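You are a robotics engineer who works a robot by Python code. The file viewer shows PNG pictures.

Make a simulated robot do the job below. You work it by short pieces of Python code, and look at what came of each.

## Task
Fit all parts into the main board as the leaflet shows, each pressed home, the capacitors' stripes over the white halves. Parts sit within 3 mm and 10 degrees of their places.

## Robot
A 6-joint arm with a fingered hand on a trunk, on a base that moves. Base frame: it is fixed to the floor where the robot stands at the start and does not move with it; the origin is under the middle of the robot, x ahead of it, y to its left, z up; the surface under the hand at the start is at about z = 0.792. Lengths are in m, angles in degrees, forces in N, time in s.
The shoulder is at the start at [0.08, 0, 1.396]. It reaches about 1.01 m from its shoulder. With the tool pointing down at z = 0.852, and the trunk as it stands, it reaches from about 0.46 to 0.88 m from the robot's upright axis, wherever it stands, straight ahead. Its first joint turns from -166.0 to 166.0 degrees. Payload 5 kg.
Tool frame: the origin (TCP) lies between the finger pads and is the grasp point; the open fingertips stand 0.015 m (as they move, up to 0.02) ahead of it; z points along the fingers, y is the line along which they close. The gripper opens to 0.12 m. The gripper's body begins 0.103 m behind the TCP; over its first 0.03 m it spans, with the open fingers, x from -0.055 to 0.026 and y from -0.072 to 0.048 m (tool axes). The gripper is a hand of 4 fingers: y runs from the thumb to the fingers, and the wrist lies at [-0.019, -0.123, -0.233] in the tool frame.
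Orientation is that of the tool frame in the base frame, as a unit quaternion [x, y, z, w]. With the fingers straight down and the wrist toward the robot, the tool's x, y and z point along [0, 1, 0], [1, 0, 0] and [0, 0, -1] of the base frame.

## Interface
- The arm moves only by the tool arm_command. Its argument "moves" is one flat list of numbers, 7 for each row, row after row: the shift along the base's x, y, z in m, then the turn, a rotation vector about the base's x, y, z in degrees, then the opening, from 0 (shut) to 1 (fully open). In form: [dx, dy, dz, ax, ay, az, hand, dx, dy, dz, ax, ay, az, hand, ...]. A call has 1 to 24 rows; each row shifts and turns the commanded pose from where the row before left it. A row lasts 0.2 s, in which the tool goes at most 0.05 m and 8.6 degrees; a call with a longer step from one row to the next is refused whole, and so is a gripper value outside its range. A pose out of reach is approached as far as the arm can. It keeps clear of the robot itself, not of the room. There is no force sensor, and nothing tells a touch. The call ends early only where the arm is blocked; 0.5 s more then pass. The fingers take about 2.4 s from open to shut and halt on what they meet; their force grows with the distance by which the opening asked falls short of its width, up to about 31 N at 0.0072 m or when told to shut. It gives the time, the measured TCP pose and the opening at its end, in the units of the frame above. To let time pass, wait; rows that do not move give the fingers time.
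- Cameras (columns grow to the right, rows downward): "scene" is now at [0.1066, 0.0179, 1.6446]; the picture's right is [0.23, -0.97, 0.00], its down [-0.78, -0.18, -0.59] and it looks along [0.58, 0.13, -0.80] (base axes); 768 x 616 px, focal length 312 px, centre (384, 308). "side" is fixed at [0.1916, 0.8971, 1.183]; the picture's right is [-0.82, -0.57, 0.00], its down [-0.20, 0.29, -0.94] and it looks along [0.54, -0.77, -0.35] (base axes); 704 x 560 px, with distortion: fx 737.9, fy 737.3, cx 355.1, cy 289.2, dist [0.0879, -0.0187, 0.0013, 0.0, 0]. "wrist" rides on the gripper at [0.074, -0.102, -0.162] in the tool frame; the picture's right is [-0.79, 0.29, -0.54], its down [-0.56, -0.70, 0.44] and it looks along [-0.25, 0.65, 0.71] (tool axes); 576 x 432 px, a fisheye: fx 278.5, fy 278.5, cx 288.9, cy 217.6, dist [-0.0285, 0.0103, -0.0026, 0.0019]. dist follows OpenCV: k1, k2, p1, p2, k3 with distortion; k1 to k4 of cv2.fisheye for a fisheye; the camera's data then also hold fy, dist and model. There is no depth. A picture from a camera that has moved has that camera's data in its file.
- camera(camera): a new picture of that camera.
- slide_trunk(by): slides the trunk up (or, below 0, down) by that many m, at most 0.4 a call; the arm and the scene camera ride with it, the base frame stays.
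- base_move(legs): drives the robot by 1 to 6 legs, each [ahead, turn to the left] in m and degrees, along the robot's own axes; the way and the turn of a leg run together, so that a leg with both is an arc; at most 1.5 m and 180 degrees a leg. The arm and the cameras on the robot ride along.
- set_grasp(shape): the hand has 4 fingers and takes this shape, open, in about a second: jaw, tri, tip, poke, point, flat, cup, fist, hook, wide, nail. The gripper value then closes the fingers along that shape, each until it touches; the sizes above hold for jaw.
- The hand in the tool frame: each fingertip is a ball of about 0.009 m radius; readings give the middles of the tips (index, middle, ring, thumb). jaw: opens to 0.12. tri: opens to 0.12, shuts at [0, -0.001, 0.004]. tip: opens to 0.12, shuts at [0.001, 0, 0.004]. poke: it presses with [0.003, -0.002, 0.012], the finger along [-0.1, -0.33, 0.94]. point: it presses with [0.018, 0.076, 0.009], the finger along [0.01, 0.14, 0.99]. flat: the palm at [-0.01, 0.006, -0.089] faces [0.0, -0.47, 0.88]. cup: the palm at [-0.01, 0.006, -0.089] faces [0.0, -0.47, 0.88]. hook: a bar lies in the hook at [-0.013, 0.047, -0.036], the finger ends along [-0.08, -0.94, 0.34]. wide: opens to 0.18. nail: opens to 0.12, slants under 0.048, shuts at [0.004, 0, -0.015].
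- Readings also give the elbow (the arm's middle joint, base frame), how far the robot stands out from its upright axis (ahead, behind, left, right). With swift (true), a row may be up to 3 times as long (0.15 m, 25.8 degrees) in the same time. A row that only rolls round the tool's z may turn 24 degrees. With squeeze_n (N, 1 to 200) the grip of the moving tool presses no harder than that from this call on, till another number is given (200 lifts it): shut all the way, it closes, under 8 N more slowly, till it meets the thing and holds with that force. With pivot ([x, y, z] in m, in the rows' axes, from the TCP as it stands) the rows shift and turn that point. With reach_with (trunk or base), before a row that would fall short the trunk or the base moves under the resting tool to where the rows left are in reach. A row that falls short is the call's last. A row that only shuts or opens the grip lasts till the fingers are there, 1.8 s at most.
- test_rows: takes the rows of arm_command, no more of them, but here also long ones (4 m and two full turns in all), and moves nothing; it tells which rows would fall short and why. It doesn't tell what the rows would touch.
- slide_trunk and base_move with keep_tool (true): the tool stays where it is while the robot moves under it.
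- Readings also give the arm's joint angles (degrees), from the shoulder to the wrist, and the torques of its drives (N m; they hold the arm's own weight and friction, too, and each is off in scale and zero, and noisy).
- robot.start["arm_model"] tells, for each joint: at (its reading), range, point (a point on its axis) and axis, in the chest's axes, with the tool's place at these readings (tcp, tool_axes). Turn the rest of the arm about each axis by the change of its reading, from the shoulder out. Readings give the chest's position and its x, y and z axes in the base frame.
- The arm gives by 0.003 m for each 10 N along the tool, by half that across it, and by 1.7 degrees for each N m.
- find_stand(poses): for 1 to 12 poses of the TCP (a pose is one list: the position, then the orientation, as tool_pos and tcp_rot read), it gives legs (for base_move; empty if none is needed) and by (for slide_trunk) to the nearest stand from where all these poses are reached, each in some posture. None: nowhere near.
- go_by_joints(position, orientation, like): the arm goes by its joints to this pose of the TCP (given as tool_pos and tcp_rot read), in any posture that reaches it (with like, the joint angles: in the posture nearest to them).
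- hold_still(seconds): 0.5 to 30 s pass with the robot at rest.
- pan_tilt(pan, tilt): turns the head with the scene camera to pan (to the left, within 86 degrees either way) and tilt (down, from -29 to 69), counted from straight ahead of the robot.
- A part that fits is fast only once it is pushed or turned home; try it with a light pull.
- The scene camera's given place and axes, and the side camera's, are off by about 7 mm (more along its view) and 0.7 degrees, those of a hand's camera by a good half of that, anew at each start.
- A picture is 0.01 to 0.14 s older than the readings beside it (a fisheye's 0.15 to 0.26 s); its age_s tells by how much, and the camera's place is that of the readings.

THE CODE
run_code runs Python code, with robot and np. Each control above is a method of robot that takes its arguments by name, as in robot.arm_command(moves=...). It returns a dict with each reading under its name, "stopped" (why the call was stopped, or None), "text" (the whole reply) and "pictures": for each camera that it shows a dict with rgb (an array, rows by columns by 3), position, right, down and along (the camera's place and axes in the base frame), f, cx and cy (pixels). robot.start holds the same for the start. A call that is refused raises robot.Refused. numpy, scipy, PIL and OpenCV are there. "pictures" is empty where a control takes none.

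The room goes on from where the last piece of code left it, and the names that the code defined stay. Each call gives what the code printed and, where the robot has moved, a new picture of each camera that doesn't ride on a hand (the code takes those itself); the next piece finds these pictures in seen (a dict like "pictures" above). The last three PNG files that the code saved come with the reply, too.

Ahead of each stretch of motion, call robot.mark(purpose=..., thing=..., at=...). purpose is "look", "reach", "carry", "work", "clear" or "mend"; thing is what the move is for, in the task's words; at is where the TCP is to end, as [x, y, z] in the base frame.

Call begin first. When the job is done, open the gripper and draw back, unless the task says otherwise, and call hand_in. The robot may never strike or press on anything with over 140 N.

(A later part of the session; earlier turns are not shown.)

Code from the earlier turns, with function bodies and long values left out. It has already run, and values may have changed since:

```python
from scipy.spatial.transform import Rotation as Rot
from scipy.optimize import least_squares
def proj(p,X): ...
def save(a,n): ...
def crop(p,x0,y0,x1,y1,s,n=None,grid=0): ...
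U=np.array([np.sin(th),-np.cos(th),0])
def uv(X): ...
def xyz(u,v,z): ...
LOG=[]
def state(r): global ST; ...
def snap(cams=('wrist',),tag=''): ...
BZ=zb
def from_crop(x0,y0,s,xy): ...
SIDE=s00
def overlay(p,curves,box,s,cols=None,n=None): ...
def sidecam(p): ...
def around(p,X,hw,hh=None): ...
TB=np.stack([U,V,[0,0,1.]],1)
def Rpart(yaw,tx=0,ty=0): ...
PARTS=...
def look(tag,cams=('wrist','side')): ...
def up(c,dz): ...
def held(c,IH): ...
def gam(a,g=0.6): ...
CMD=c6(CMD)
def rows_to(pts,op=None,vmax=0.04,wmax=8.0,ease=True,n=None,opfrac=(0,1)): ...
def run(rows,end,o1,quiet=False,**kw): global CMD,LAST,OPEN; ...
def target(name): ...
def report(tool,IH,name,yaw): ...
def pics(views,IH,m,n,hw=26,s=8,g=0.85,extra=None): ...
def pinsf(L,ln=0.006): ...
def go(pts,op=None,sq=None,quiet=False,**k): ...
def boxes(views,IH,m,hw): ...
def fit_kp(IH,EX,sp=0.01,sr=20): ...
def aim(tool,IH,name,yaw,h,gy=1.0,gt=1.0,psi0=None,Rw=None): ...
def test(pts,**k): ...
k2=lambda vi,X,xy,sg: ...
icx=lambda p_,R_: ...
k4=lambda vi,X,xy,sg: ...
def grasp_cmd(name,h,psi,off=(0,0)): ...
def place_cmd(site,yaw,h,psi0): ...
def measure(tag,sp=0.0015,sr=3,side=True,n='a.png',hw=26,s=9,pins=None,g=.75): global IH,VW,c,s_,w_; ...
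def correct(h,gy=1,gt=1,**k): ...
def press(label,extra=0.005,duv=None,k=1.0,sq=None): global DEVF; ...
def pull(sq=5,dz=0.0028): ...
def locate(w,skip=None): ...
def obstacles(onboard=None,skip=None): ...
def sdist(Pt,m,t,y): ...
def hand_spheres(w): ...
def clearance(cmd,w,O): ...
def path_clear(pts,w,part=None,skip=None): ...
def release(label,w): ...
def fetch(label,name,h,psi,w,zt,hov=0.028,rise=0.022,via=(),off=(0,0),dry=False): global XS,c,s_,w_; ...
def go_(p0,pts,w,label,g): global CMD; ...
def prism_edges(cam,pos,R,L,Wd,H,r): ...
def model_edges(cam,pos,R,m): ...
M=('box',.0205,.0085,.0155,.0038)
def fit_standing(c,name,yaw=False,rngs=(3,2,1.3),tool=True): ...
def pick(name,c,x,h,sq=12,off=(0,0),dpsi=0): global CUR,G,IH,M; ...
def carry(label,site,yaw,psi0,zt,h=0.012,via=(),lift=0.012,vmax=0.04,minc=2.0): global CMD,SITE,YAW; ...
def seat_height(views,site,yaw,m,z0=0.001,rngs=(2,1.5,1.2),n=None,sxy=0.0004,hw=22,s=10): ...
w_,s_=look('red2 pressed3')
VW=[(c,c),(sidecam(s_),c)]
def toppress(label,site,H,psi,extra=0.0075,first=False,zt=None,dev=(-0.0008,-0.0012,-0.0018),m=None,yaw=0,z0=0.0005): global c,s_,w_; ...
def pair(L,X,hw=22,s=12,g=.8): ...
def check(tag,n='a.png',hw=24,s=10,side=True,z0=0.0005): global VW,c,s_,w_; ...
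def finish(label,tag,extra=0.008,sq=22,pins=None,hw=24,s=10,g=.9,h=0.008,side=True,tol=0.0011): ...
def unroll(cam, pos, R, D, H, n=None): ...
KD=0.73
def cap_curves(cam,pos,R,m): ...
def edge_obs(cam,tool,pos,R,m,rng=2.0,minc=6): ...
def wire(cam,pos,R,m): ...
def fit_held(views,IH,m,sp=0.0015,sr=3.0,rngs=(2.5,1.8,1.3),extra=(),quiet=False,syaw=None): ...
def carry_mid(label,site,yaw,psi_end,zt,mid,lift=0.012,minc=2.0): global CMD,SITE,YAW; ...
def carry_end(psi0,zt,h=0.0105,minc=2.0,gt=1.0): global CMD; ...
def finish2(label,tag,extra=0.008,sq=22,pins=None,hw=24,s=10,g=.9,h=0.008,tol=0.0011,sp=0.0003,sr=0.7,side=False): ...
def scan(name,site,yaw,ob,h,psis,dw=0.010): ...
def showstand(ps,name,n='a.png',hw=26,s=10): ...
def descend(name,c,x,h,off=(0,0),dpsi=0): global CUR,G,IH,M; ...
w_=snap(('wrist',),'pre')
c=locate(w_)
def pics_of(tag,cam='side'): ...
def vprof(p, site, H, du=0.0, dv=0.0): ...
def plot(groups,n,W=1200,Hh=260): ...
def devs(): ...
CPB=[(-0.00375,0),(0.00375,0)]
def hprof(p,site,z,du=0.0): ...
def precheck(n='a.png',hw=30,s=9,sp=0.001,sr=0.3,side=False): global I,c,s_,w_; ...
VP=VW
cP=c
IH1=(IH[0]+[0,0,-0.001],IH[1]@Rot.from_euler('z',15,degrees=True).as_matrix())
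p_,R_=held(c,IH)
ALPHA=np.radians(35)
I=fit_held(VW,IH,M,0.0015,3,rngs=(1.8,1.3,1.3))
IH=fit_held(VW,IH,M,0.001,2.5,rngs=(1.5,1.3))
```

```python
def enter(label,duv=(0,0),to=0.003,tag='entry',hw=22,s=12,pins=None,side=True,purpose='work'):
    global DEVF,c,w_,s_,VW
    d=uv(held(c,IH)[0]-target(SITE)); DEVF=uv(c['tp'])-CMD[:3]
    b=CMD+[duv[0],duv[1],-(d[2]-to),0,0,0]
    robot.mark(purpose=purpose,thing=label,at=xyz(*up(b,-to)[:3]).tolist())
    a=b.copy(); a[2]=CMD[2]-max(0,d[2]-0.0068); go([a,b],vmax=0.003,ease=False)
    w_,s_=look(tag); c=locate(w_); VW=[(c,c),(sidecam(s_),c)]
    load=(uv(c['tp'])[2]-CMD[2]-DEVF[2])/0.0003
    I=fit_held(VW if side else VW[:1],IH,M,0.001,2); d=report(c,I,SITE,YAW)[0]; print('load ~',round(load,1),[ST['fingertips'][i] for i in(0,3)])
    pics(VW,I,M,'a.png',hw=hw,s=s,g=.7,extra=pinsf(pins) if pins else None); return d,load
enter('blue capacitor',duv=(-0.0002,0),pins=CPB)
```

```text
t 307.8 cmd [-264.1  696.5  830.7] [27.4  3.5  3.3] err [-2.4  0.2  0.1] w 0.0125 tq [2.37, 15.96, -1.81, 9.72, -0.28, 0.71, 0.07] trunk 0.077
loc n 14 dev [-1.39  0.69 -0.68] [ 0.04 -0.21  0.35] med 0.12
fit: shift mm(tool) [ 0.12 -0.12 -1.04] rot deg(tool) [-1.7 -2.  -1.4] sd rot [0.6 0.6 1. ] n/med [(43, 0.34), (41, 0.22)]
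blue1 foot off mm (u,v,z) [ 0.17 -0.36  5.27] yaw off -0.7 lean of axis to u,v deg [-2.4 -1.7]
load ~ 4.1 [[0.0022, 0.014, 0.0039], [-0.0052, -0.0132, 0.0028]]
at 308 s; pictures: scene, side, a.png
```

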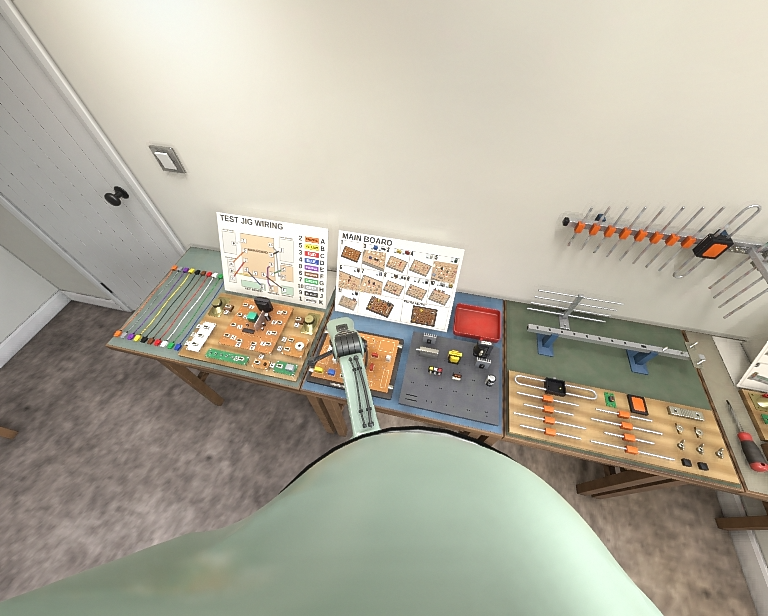

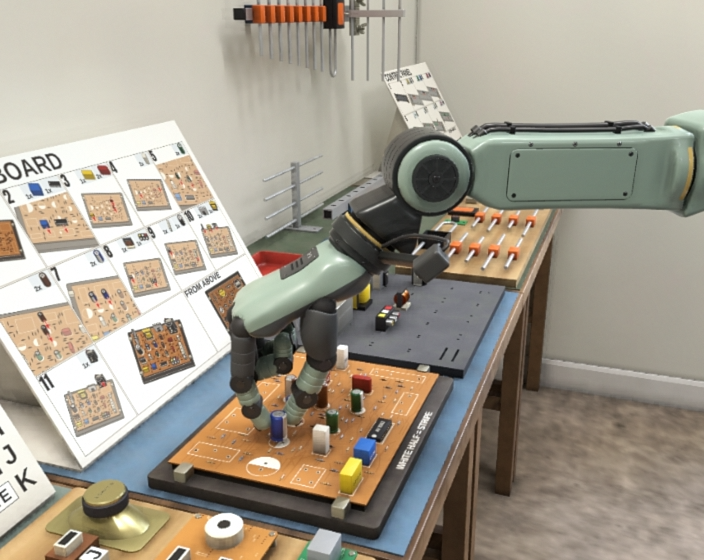

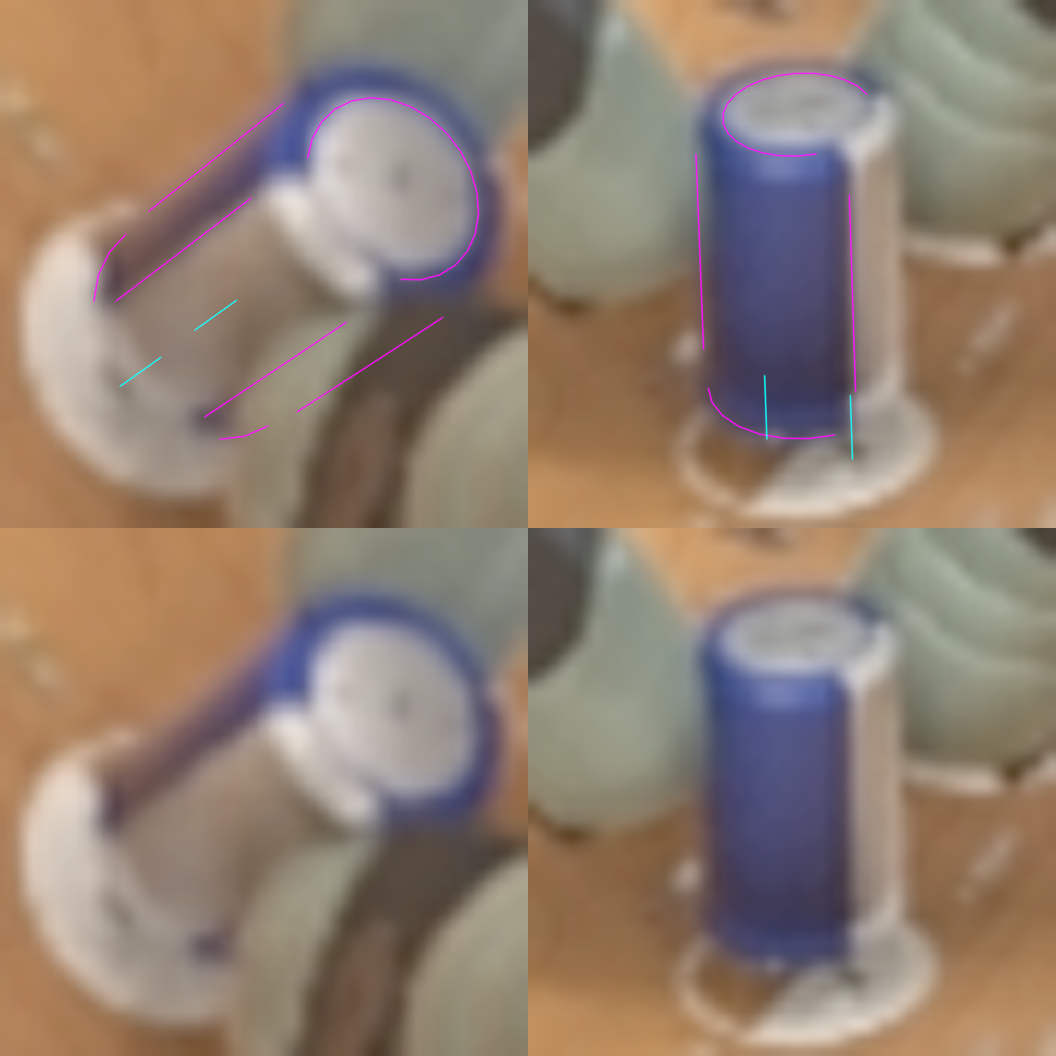

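```python
IE=fit_held(VW,IH,M,0.001,2); IE=fit_held(VW,IE,M,0.001,2); report(c,IE,SITE,YAW)
I0=(np.array([.003,-.001,.0215]),Rot.from_rotvec(np.radians([3,0,0])).as_matrix()@IH1[1])
for k in range(3): I0=fit_held(VP,I0,M,0.002,5,rngs=(3,2,1.3))
report(cP,I0,SITE,YAW)
pics(VP,I0,M,'b.png',hw=22,s=12,g=.7,extra=pinsf(CPB,0.0055))
# the holes, from earlier clear pictures, and the present ones
L=[pics_of(t) for t in('blueB hover','blue1 low3','entry','blue1 pressed')]
bx=around(SIDE,target('blue1')+[0,0,.002],13)
save(np.hstack([gam(overlay(sidecam(p),[[target('blue1')+xyz(0,s*.00375,0),target('blue1')+xyz(0,s*.00375,-0.002)] for s in(-1,1)],bx,13),1.0) for p in L]),'a.png')
```

```text
fit: shift mm(tool) [ 0.12 -0.12 -1.04] rot deg(tool) [-1.7 -2.  -1.4] sd rot [0.6 0.6 1. ] n/med [(43, 0.34), (41, 0.22)]
fit: shift mm(tool) [ 0.01 -0.01 -0.04] rot deg(tool) [-0.3 -0.3 -0. ] sd rot [0.6 0.6 1. ] n/med [(43, 0.34), (41, 0.19)]
blue1 foot off mm (u,v,z) [ 0.21 -0.25  5.32] yaw off -0.7 lean of axis to u,v deg [-2.6 -2.1]
fit: shift mm(tool) [ 0.03 -0.82 -0.71] rot deg(tool) [  1.1   2.4 -11.9] sd rot [0.9 0.7 1.2] n/med [(34, 0.21), (31, 0.26)]
fit: shift mm(tool) [ 0.08  0.06 -0.08] rot deg(tool) [-0.2  0.6 -0.9] sd rot [0.9 0.7 1.3] n/med [(32, 0.22), (30, 0.25)]
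fit: shift mm(tool) [0. 0. 0.] rot deg(tool) [-0. -0. -0.] sd rot [0.9 0.7 1.3] n/med [(32, 0.23), (30, 0.25)]
blue1 foot off mm (u,v,z) [-1.87  0.66  6.34] yaw off 27.7 lean of axis to u,v deg [-0.9  3.9]
at 308 s; pictures: b.png, a.png
```

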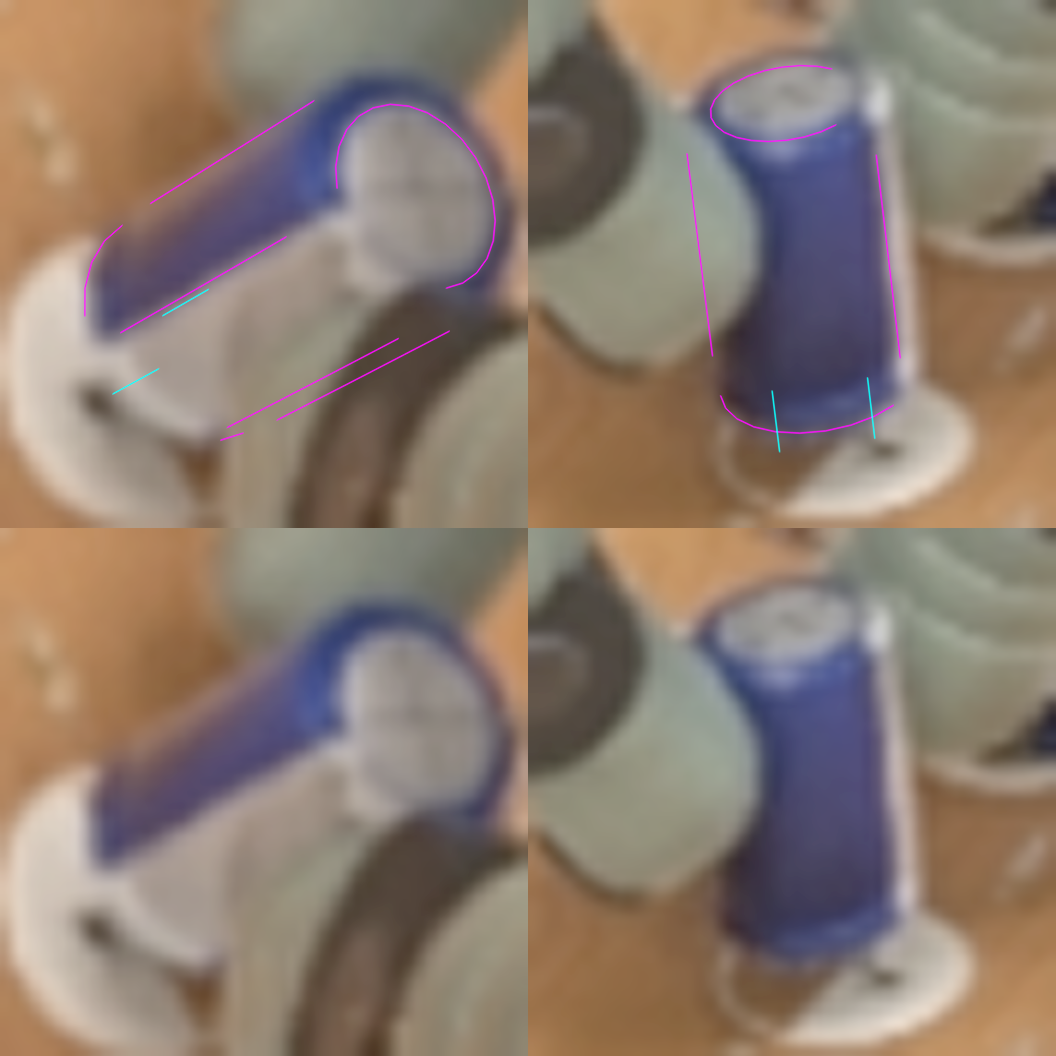

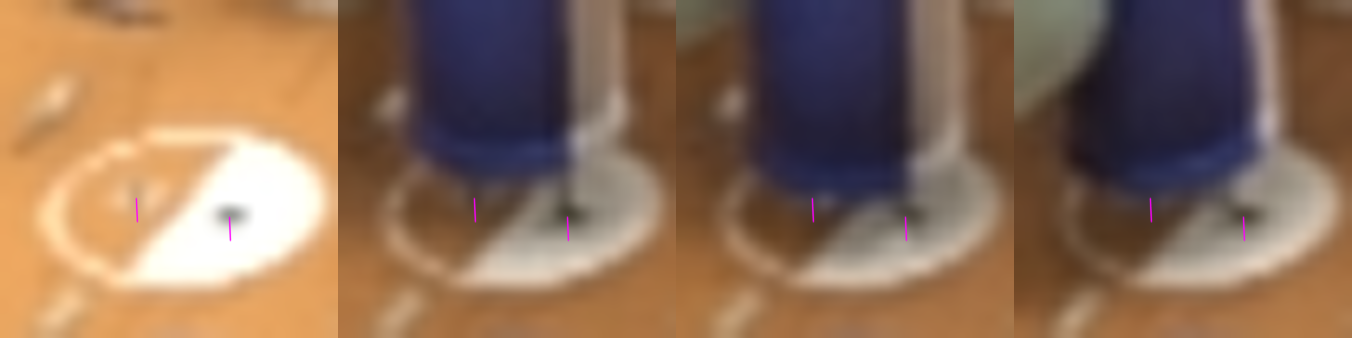

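```python
IH=IE
def press_on(label,extra=0.008,duv=(0,0),sq=22,purpose='work'):
    d=uv(held(c,IH)[0]-target(SITE)); load=uv(c['tp'])[2]-CMD[2]-DEVF[2]
    b=CMD+[duv[0],duv[1],-(d[2]+extra-load),0,0,0]
    robot.mark(purpose=purpose,thing=label,at=xyz(*b[:3]).tolist()); go([b],vmax=0.003,sq=sq)
press_on('blue capacitor',extra=0.0075,duv=(0.0007,0.0001))
x=check('blue1 pressed2',n='b.png',hw=24,s=11); print(ST['fingertips'])
```

```text
t 309.8 cmd [-263.4  696.6  819.1] [27.4  3.5  3.3] err [-1.1  0.8 -1.6] w 0.0054 tq [1.96, 15.25, -2.05, 9.69, -0.41, 0.53, 0.0] trunk 0.077
loc n 14 dev [-1.48  1.05 -1.01] [ 0.01 -0.17  0.32] med 0.14
w 0.0038 load N ~ 3.0 tool over board 15.4 foot if unmoved [ 0.8  0.2 -6.6]
blue1 seat mm [ 0.02  0.03 -0.66] [6, 5]
[[0.0038, 0.0008, 0.0006], [-0.0124, -0.004, -0.0596], [-0.0332, -0.0073, -0.0681], [-0.0096, 0.0025, -0.0013]]
at 310 s; pictures: scene, side, b.png
```

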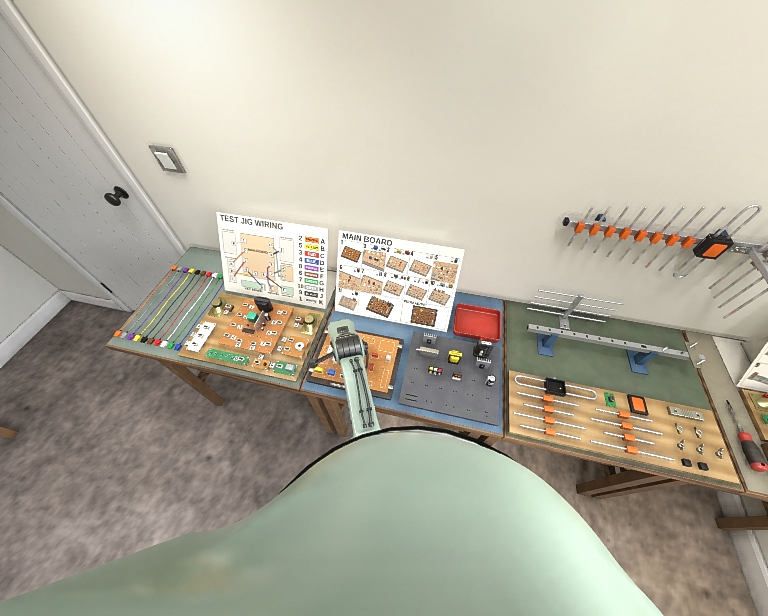

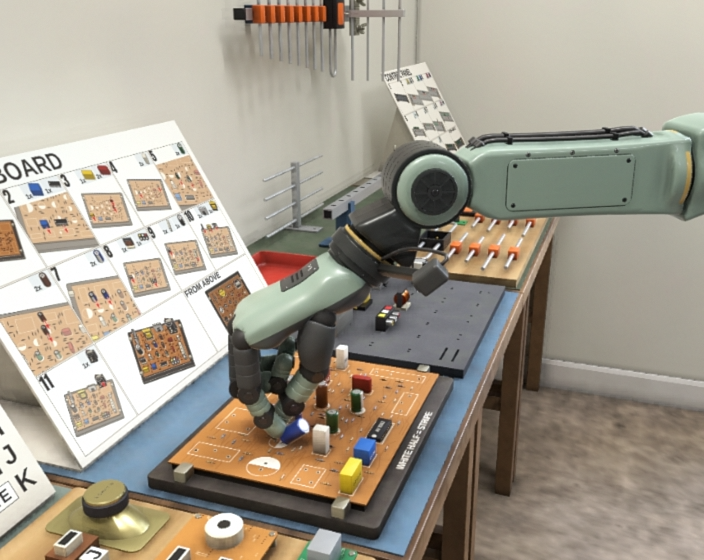

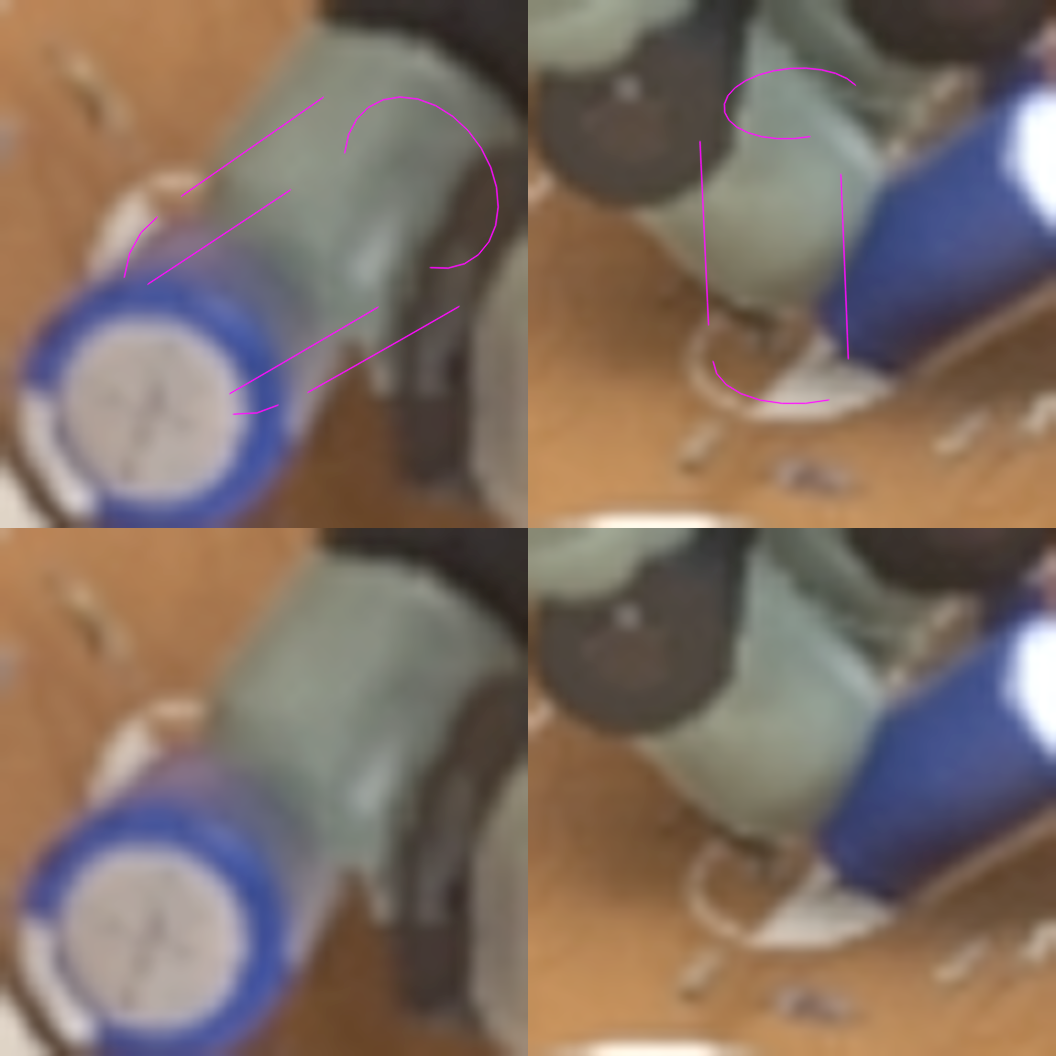

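```python
w_,s_,sc_=snap(('wrist','side','scene'),'tipped'); c=locate(w_)
save(gam(w_['rgb'],.8),'a.png')
bx=around(c,target('blue1')+xyz(0,-.01,.01),60); A=gam(crop(c,*bx,6),.7)
bx=around(SIDE,target('blue1')+xyz(0,-.012,.012),45); B_=gam(crop(s_,*bx,8),.7)
save(np.hstack([A,B_]),'b.png'); print(ST)
```

```text
loc n 14 dev [-1.48  1.05 -1.01] [ 0.01 -0.17  0.32] med 0.14
{'stopped': None, 'time_s': 310.3, 'tool_pos': [0.6053, 0.4359, 0.8176], 'tcp_rot': [0.4, 0.915, 0.04, 0.006], 'width': 0.0038, 'shape': 'tip', 'fingertips': [[0.0038, 0.0008, 0.0006], [-0.0124, -0.004, -0.0596], [-0.0332, -0.0073, -0.0681], [-0.0096, 0.0025, -0.0013]], 'joint angles': [-27.2, 6.3, 0.0, 83.0, 1.6, -47.9, -0.6], 'joint torques': [2.05, 15.34, -1.81, 9.73, -0.36, 0.21, 0.01], 'elbow': [0.2685, 0.0936, 1.0816], 'trunk travel left (down, up)': [-0.763, 0.077], 'robot x, y, heading': [0.1297, 0.0175, 15.0], 'stands out': [0.626, 0.296, 0.338, 0.338], 'chest position': [0.1287, 0.0161, 1.4835], 'chest axes': [[0.9653, 0.2612, 0.0001], [-0.2612, 0.9653, 0.0], [-0.0001, -0.0001, 1.0]], 'head pan, tilt': [13.1, 53.6], 'cmd': array([-0.26335227,  0.69658341,  0.81908681, 27.43242848,  3.51023777,
        3.28131153])}
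at 310 s; pictures: a.png, b.png
```

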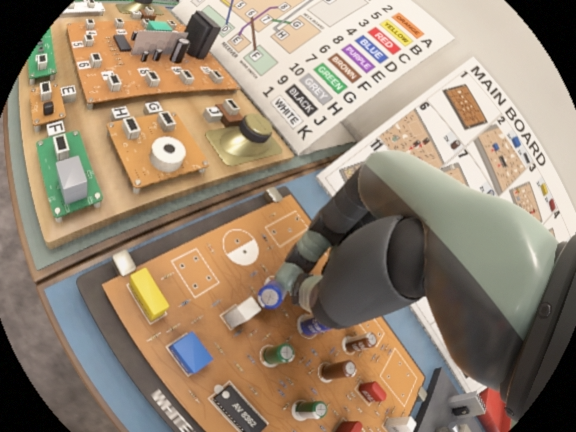

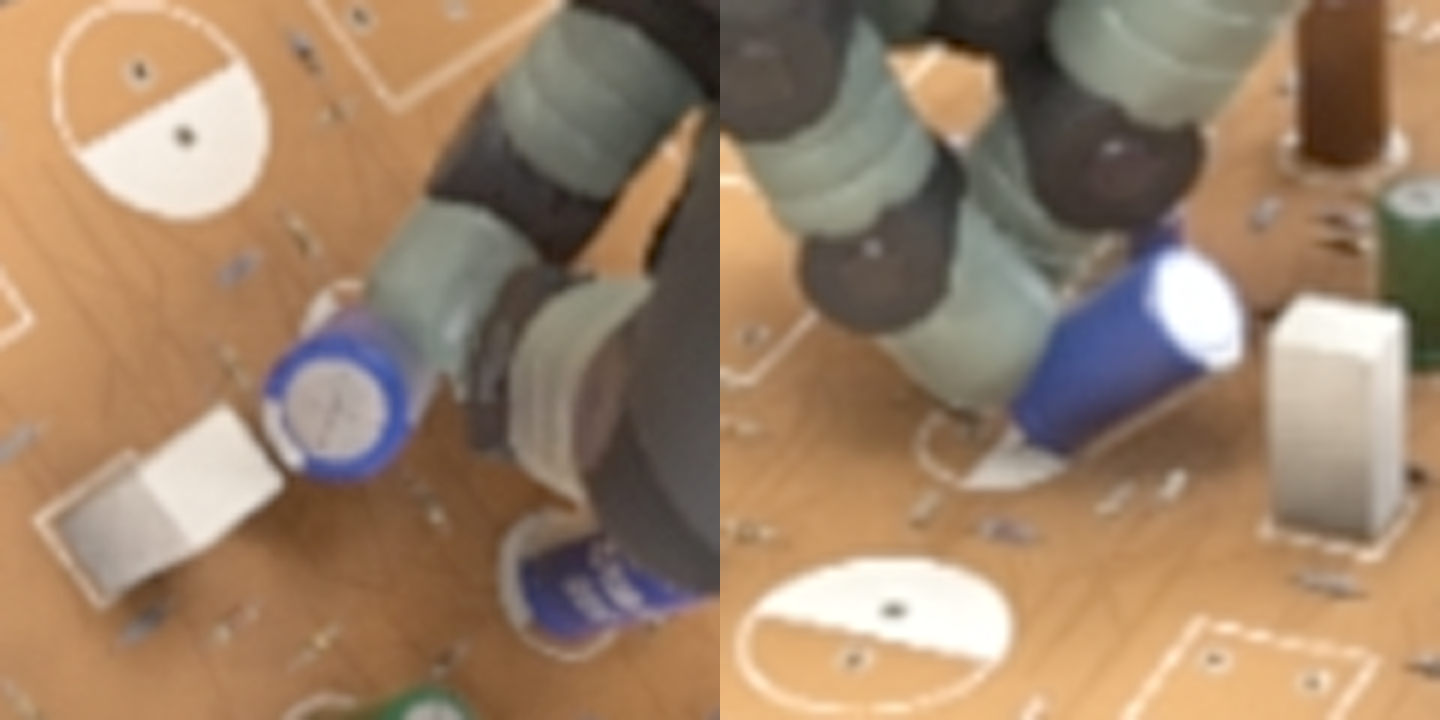

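```python
def fit_world(views,P,R,m,sp=0.003,sr=10,rngs=(3,2,1.3)):
    class_={'tp':np.zeros(3),'tR':np.eye(3)}
    H=m[3] if m[0]=='box' else m[2]; ctr=np.array([0,0,0.6*H]); x=np.zeros(6)
    def pose(x):
        R2=Rot.from_rotvec(x[3:6]).as_matrix()@R; return P+R@ctr+x[:3]-R2@ctr,R2
    for rng in rngs:
        obs=[edge_obs(cm,t,*pose(x),m,rng) for cm,t in views]
        def f(x):
            p_,R_=pose(x); r=np.concatenate([((proj(cm,p_+o[:,:3]@R_.T)-o[:,3:5])*o[:,5:7]).sum(1)*o[:,7]/0.4 for (cm,t),o in zip(views,obs)])
            return np.r_[np.sign(r)*1.5*np.sqrt(np.log1p((r/1.5)**2)),x[:3]/sp,x[3:]/np.radians(sr)]
        x=least_squares(f,x,x_scale=[.001]*3+[.03]*3).x
    print([len(o) for o in obs],(x[:3]*1e3).round(1),np.degrees(x[3:]).round(1)); return pose(x)
def tri(obs):
    f=lambda X:np.concatenate([proj(cm,X)-px for cm,px in obs]); s=least_squares(f,target('blue1')+[0,0,.02],x_scale=.001); return s.x,s.fun
sd=sidecam(s_); bw=around(c,target('blue1')+xyz(0,-.01,.01),60); bs=around(SIDE,target('blue1')+xyz(0,-.012,.012),45)
Xt,r=tri([(c,from_crop(bw[0],bw[1],6,(337,409))),(sd,from_crop(bs[0],bs[1],8,(1193-720,303)))]); print('top centre',(uv(Xt-target('blue1'))*1e3).round(1),r.round(2))
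R0=Rot.from_rotvec(np.radians(50)*U).as_matrix()@Rpart(270); P0=Xt-R0[:,2]*0.0255
Mb=('cyl',0.016,0.0255)
PT,RT=fit_world([(c,None),(sd,None)],P0,R0,Mb)
def showpose(views,P,R,m,n,hw=30,s=9,pins=CPB):
    cols=[]
    for cm in views:
        bx=around(cm,P+R[:,2]*.012,hw); t=np.linspace(0,2*np.pi,40); r=m[1]/2
        cur=wire(cm,P,R,m); ex=[P+np.stack([r*np.cos(t),r*np.sin(t),0*t+z],1)@R.T for z in(0,m[2])]+pinsf(pins)(P,R)
        cols.append(np.vstack([gam(overlay(cm,cur+ex,bx,s,[(255,0,255)]*len(cur)+[(0,255,255)]*len(ex)),.7),gam(crop(cm,*bx,s),.7)]))
    save(np.hstack(cols),n)
def descr(P,R,site='blue1'):
    a=TB.T@R[:,2]; print('foot',(uv(P-target(site))*1e3).round(1),'axis',a.round(3),'tilt',np.degrees(np.arccos(a[2])).round(1),'stripe dir',(TB.T@R[:,0]).round(2))
    for x in(.00375,-.00375): print(' pin',(uv(P+R@[x,0,0]-target(site))*1e3).round(1),(uv(P+R@[x,0,-.006]-target(site))*1e3).round(1))
    print(' lowest rim',round((uv(P)[2]-BZ-0.008*np.sqrt(1-a[2]**2))*1e3,1))
descr(PT,RT); showpose([c,sd],PT,RT,Mb,'a.png')
for i in(0,3): print('tip',(uv(c['tp']+c['tR']@ST['fingertips'][i]-target('blue1'))*1e3).round(1))
print(PARTS['whiteB'],uv(target('white1')-target('blue1'))*1e3,uv(target('blue2')-target('blue1'))*1e3,uv(target('green1')-target('blue1'))*1e3)
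```

```text
top centre [  0.9 -25.5  22.8] [ 0.21 -0.15  0.29  0.24]
[34, 33] [-0.2 -0.2 -1. ] [ 10.8   2.8 -11.6]
foot [ 1.5 -6.3  5.3] axis [-0.03  -0.764  0.645] tilt 49.8 stripe dir [-0.28 -0.61 -0.74]
 pin [ 0.4 -8.6  2.5] [ 0.6 -4.  -1.3]
 pin [ 2.5 -4.   8.1] [2.7 0.6 4.2]
 lowest rim -0.8
tip [-1.5  0.5 15. ]
tip [ 9.6  8.1 16.7]
[('box', 0.012, 0.0095, 0.0245), np.float64(0.17170102085238412), np.float64(0.5928983868025675), 0] [ -1.88282709 -44.13825422   0.        ] [39.0625836   1.90402777  0.        ] [ 34.72439482 -40.05346937   0.        ]
at 310 s; pictures: a.png
```

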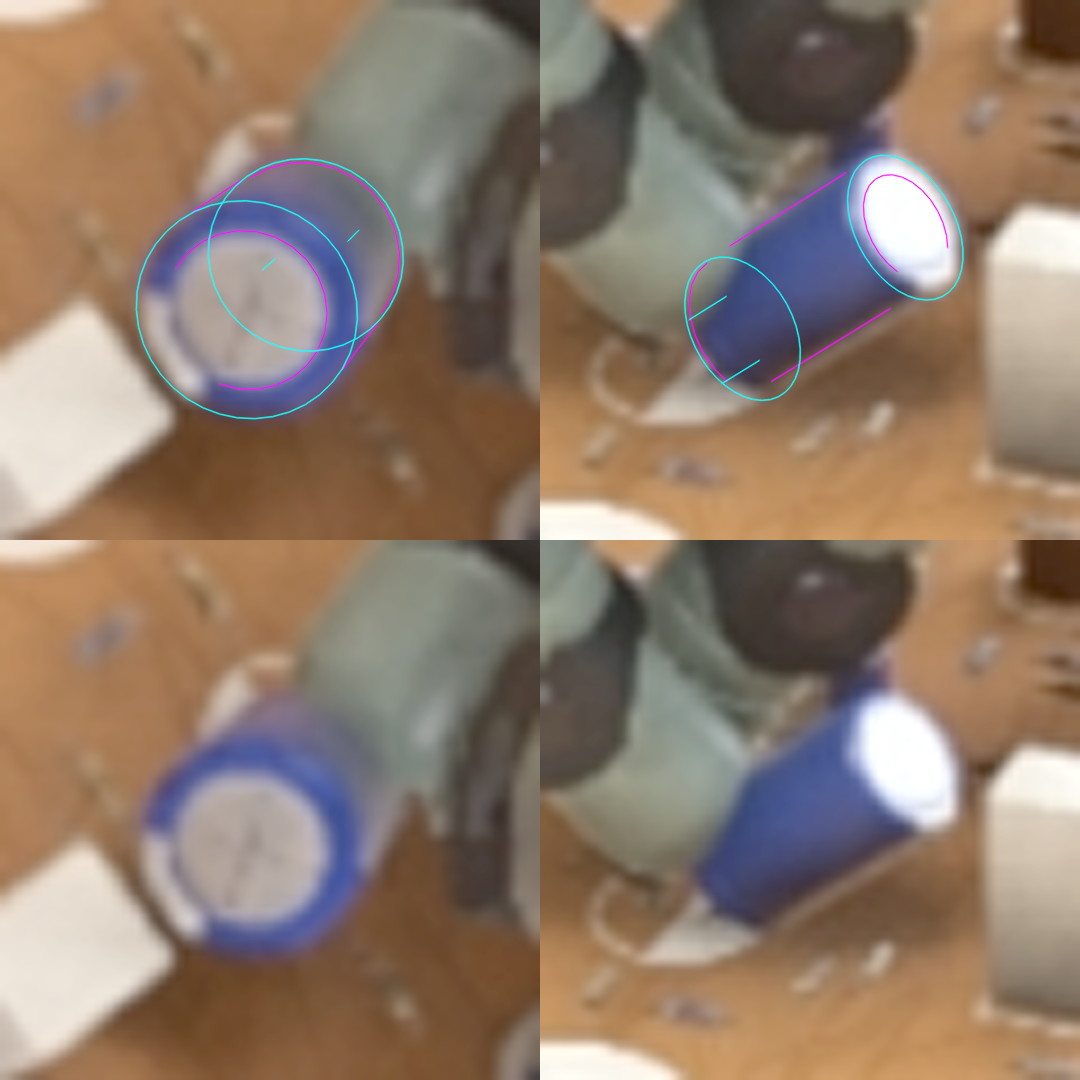

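```python
robot.mark(purpose='mend',thing='blue capacitor',at=xyz(*(CMD[:3]+[0,.0065,-.0045])).tolist())
go([CMD+[0,0.003,-0.0023,0,0,0]],vmax=0.0013,ease=False)
def watch(tag,th=None,n='a.png'):
    global w_,s_,c,sd,PT,RT
    w_,s_=look(tag); c=locate(w_); sd=sidecam(s_)
    for i in(0,3): print('tip',ST['fingertips'][i],(uv(c['tp']+c['tR']@ST['fingertips'][i]-target('blue1'))*1e3).round(1))
    A=gam(crop(c,*around(c,target('blue1')+xyz(0,-.01,.01),45),7),.7); B_=gam(crop(s_,*around(SIDE,target('blue1')+xyz(0,-.012,.012),45),7),.7); save(np.hstack([A,B_]),n)
watch('rake1')
```

```text
t 311.3 cmd [-263.4  699.6  816.8] [27.4  3.5  3.3] err [-2.   1.3 -0.1] w 0.0028 tq [2.25, 13.89, -1.97, 8.46, -0.49, -0.2, -0.03] trunk 0.077
loc n 14 dev [-1.74  1.62 -0.02] [ 0.04 -0.11  0.32] med 0.13
tip [0.0038, 0.0008, 0.0006] [-1.8  4.1 13.7]
tip [-0.0091, 0.0014, -0.0004] [ 9.4 10.5 14.4]
at 312 s; pictures: scene, side, a.png
```

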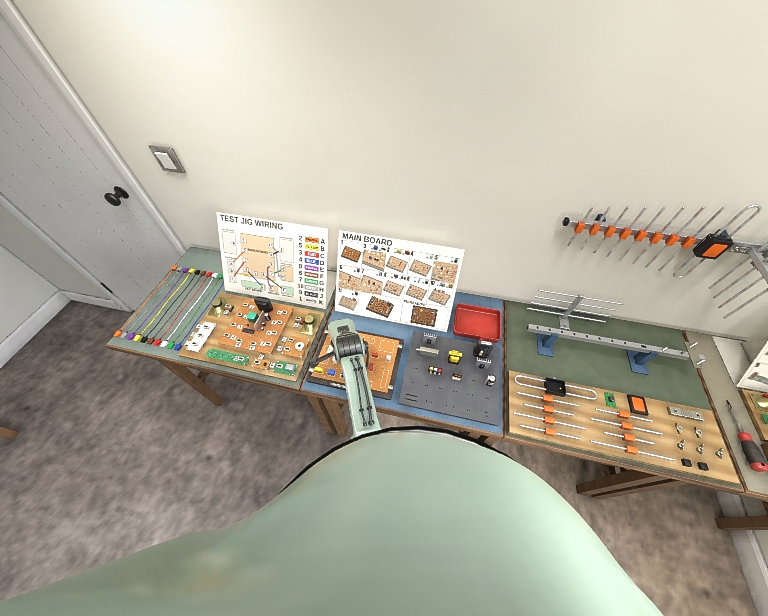

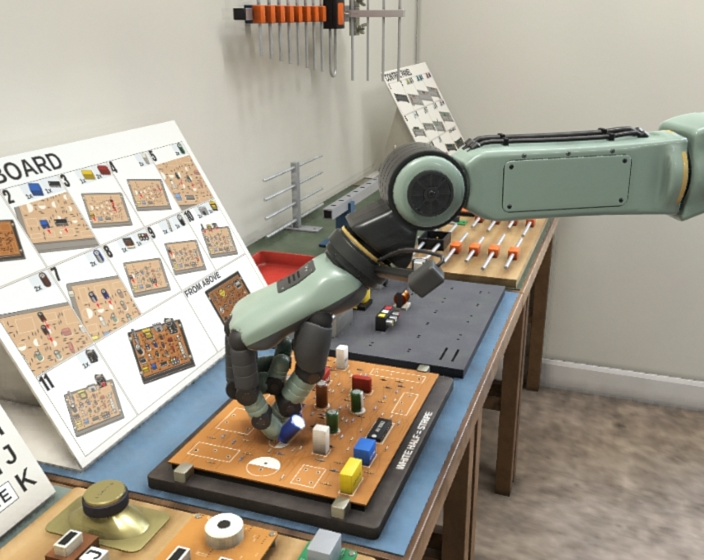

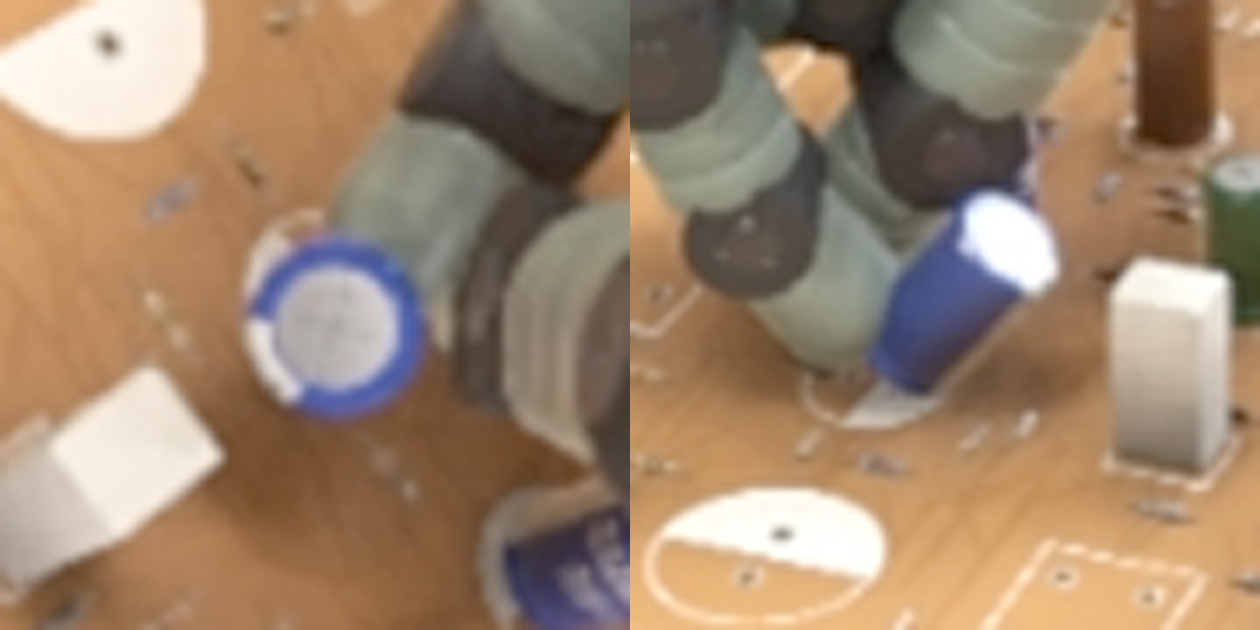

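```python
def refit(dth,n='a.png'):
    global PT,RT
    piv=PT+RT@[.008,0,0]; dR=Rot.from_rotvec(np.radians(-dth)*U).as_matrix(); P=piv+dR@(PT-piv); R=dR@RT
    P,R=fit_world([(c,None),(sd,None)],P,R,Mb); PT,RT=fit_world([(c,None),(sd,None)],P,R,Mb,rngs=(1.5,1.3))
    descr(PT,RT); showpose([c,sd],PT,RT,Mb,n)
refit(11)
```

```text
[41, 33] [ 0.2 -0.1  2. ] [-7.4 -2.4  4.7]
[37, 32] [ 0.2 -1.1 -0.2] [-3.   0.2 -5.5]
foot [ 5.  -5.4  6.2] axis [-0.18  -0.612  0.77 ] tilt 39.6 stripe dir [-0.17 -0.75 -0.64]
 pin [ 4.4 -8.2  3.8] [ 5.5 -4.6 -0.8]
 pin [ 5.7 -2.6  8.6] [6.7 1.1 3.9]
 lowest rim 1.1
at 312 s; pictures: a.png
```

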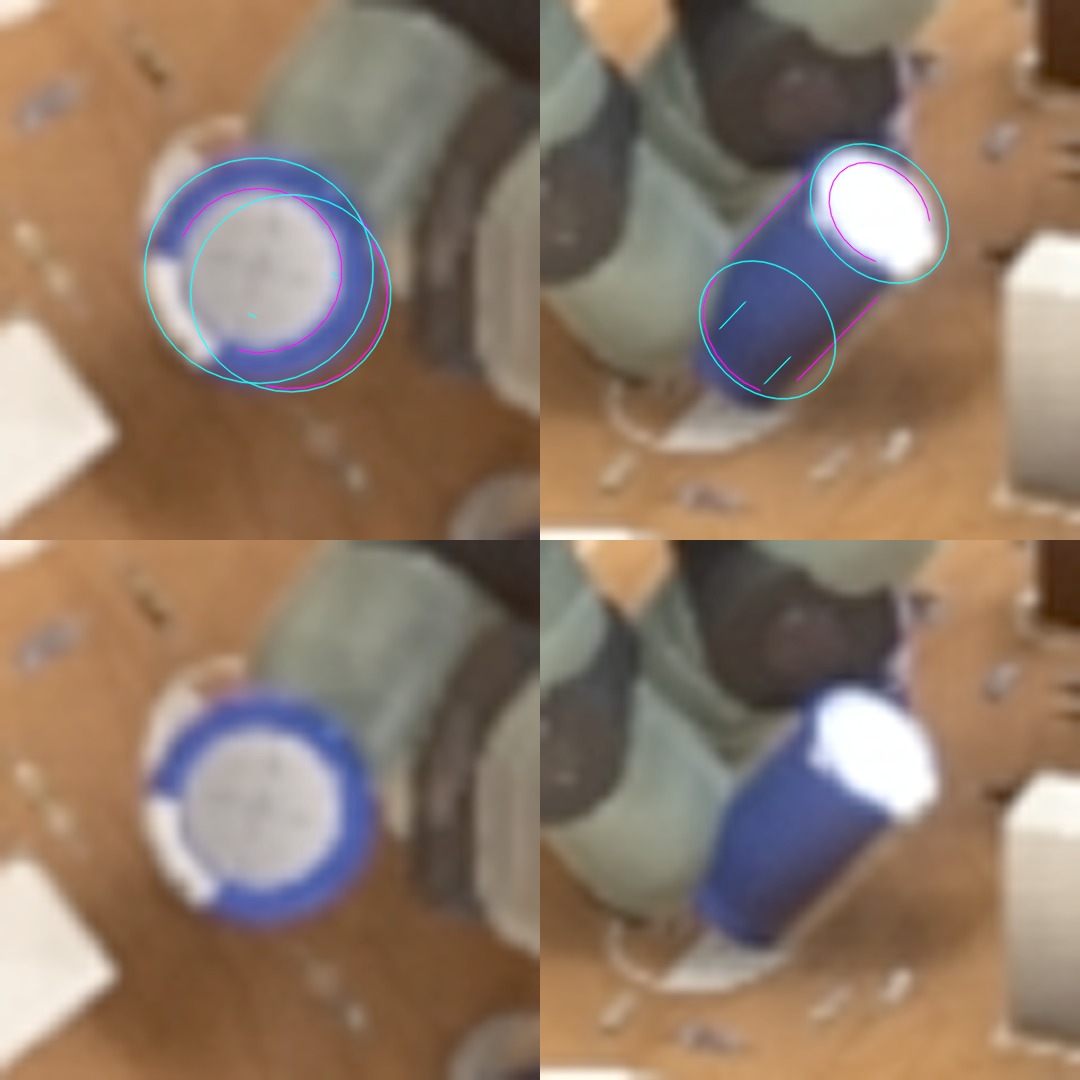

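```python
go([CMD+[0,0.0034,-0.0018,0,0,0]],vmax=0.0013,ease=False)
watch('rake2')
```

```text
t 312.9 cmd [-263.4  703.   815. ] [27.4  3.5  3.3] err [-0.3  0.1  0.4] w 0.0017 tq [1.81, 15.41, -2.02, 9.57, -0.56, 0.42, 0.04] trunk 0.077
loc n 13 dev [-1.31  0.89 -0.66] [ 0.01 -0.18  0.32] med 0.13
tip [0.0043, 0.0002, 0.0013] [-1.6  6.  10.5]
tip [-0.0088, 0.0023, -0.0007] [ 9.2 13.8 12.4]
at 313 s; pictures: scene, side, a.png
```

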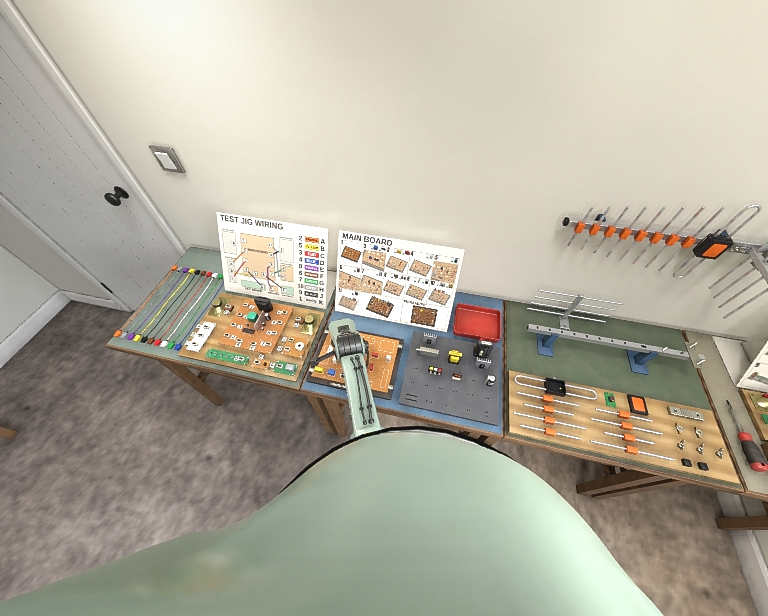

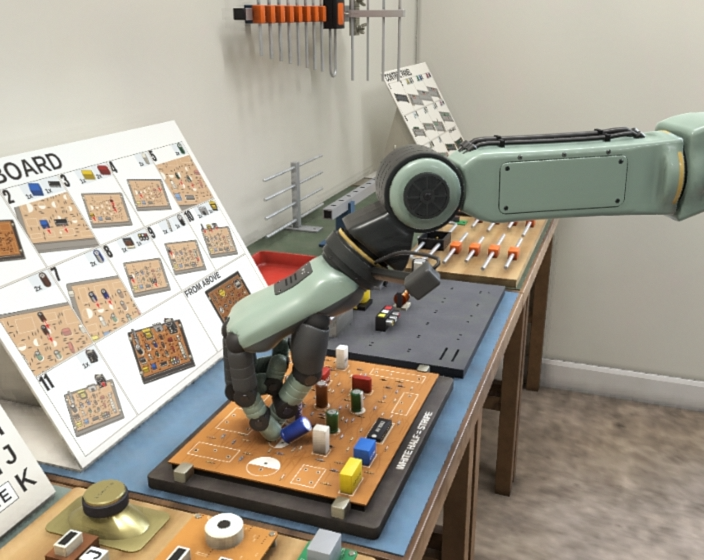

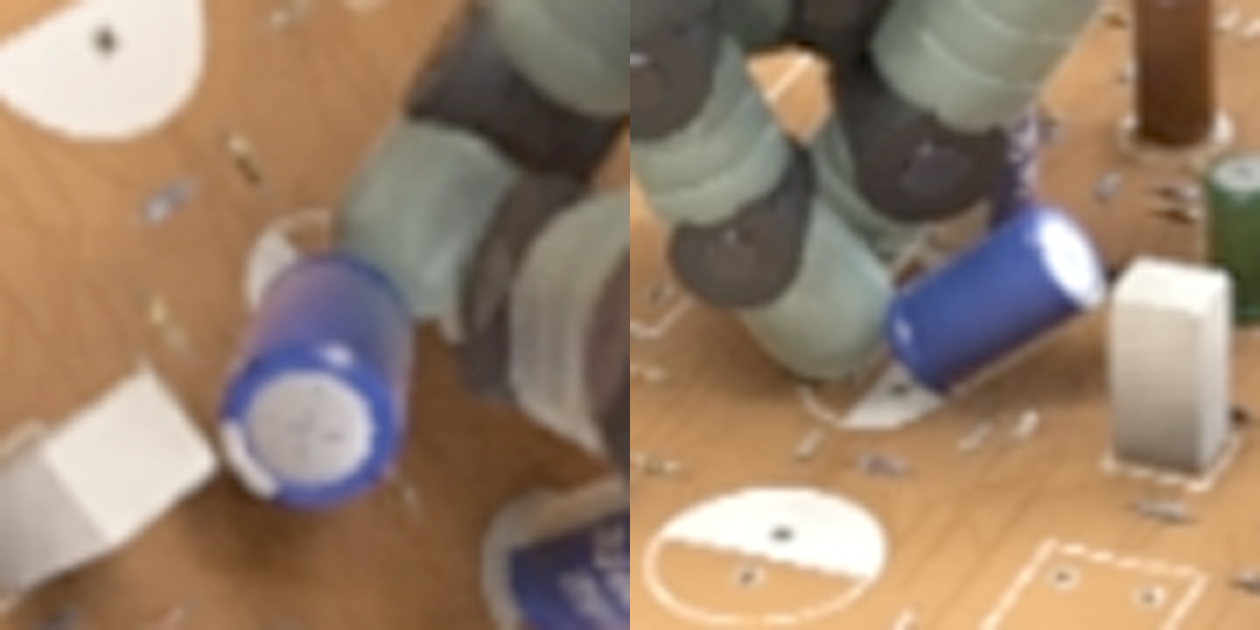

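```python
bw=around(c,target('blue1')+xyz(0,-.01,.01),45); bs=around(SIDE,target('blue1')+xyz(0,-.012,.012),45)
Xt,r=tri([(c,from_crop(bw[0],bw[1],7,(307,427))),(sd,from_crop(bs[0],bs[1],7,(1068-630,256)))]); print('top centre',(uv(Xt-target('blue1'))*1e3).round(1),r.round(2))
Xf=target('blue1')+xyz(0.0015,-0.0075,0.007); a=(Xt-Xf)/np.linalg.norm(Xt-Xf); print(np.linalg.norm(Xt-Xf))
R0=Rot.align_vectors([a],[[0,0,1]])[0].as_matrix()@Rpart(270-15); P0=Xt-a*0.0255
PT,RT=fit_world([(c,None),(sd,None)],P0,R0,Mb,rngs=(2,1.5,1.3)); descr(PT,RT); showpose([c,sd],PT,RT,Mb,'a.png',hw=27,s=10)
```

```text
top centre [  6.  -26.5  21.7] [ 0.02 -0.01  0.02  0.02]
0.02442557889125182
[32, 42] [ 0.2 -0.1 -0.1] [-7.8 -5.4  6.6]
foot [ 1.5 -6.4  6.4] axis [ 0.181 -0.79   0.586] tilt 54.1 stripe dir [-0.15 -0.61 -0.78]
 pin [ 0.9 -8.7  3.5] [-0.2 -3.9  0. ]
 pin [ 2.1 -4.1  9.4] [1.  0.7 5.8]
 lowest rim -0.0
at 313 s; pictures: a.png
```

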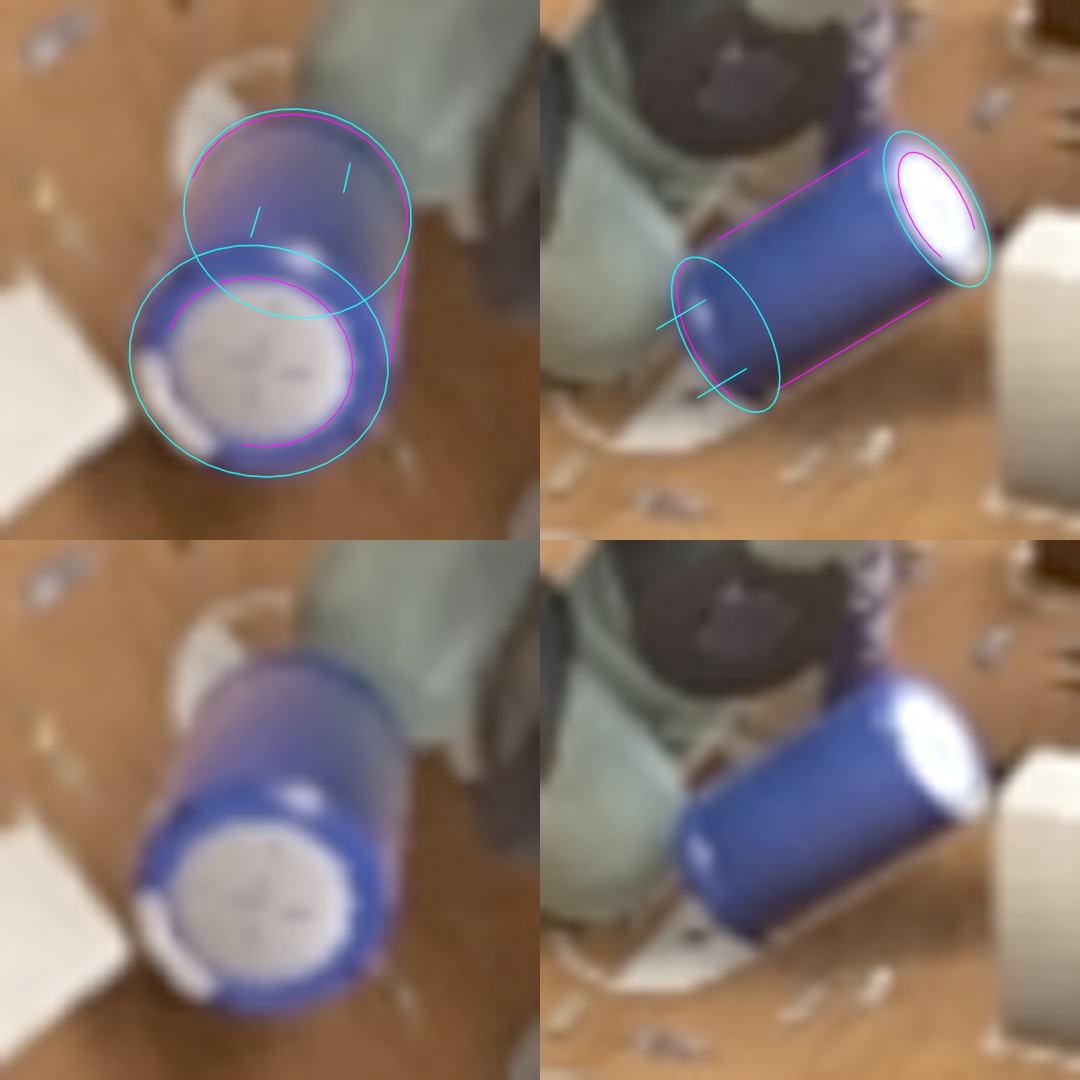

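```python
robot.mark(purpose='mend',thing='blue capacitor',at=xyz(*(CMD[:3]+[0,-.003,.025])).tolist())
a=CMD.copy()
r1,e1,_=rows_to([a+[0,-0.0012,0.0045,0,0,0],a+[0,-0.004,0.0095,0,0,0]],vmax=0.0016,ease=False); CMD=e1
r2,e2,o=rows_to([a+[-0.003,0.0,0.028,0,0,0]],vmax=0.008,ease=False); CMD=a
run(r1+r2,e2,o,squeeze_n=10)
watch('down')
```

```text
t 315.9 cmd [-266.4  703.   843. ] [27.4  3.5  3.3] err [-0.7  0.6 -2.4] w 0.0001 tq [1.92, 18.32, -1.9, 10.89, -0.5, 1.07, 0.08] trunk 0.077
loc n 15 dev [-1.77  0.98 -2.42] [ 0.   -0.18  0.38] med 0.13
tip [0.0048, -0.0001, 0.0011] [-5.3  5.6 36.9]
tip [-0.0088, 0.0023, -0.0007] [ 5.7 13.9 38.6]
at 316 s; pictures: scene, side, a.png
```

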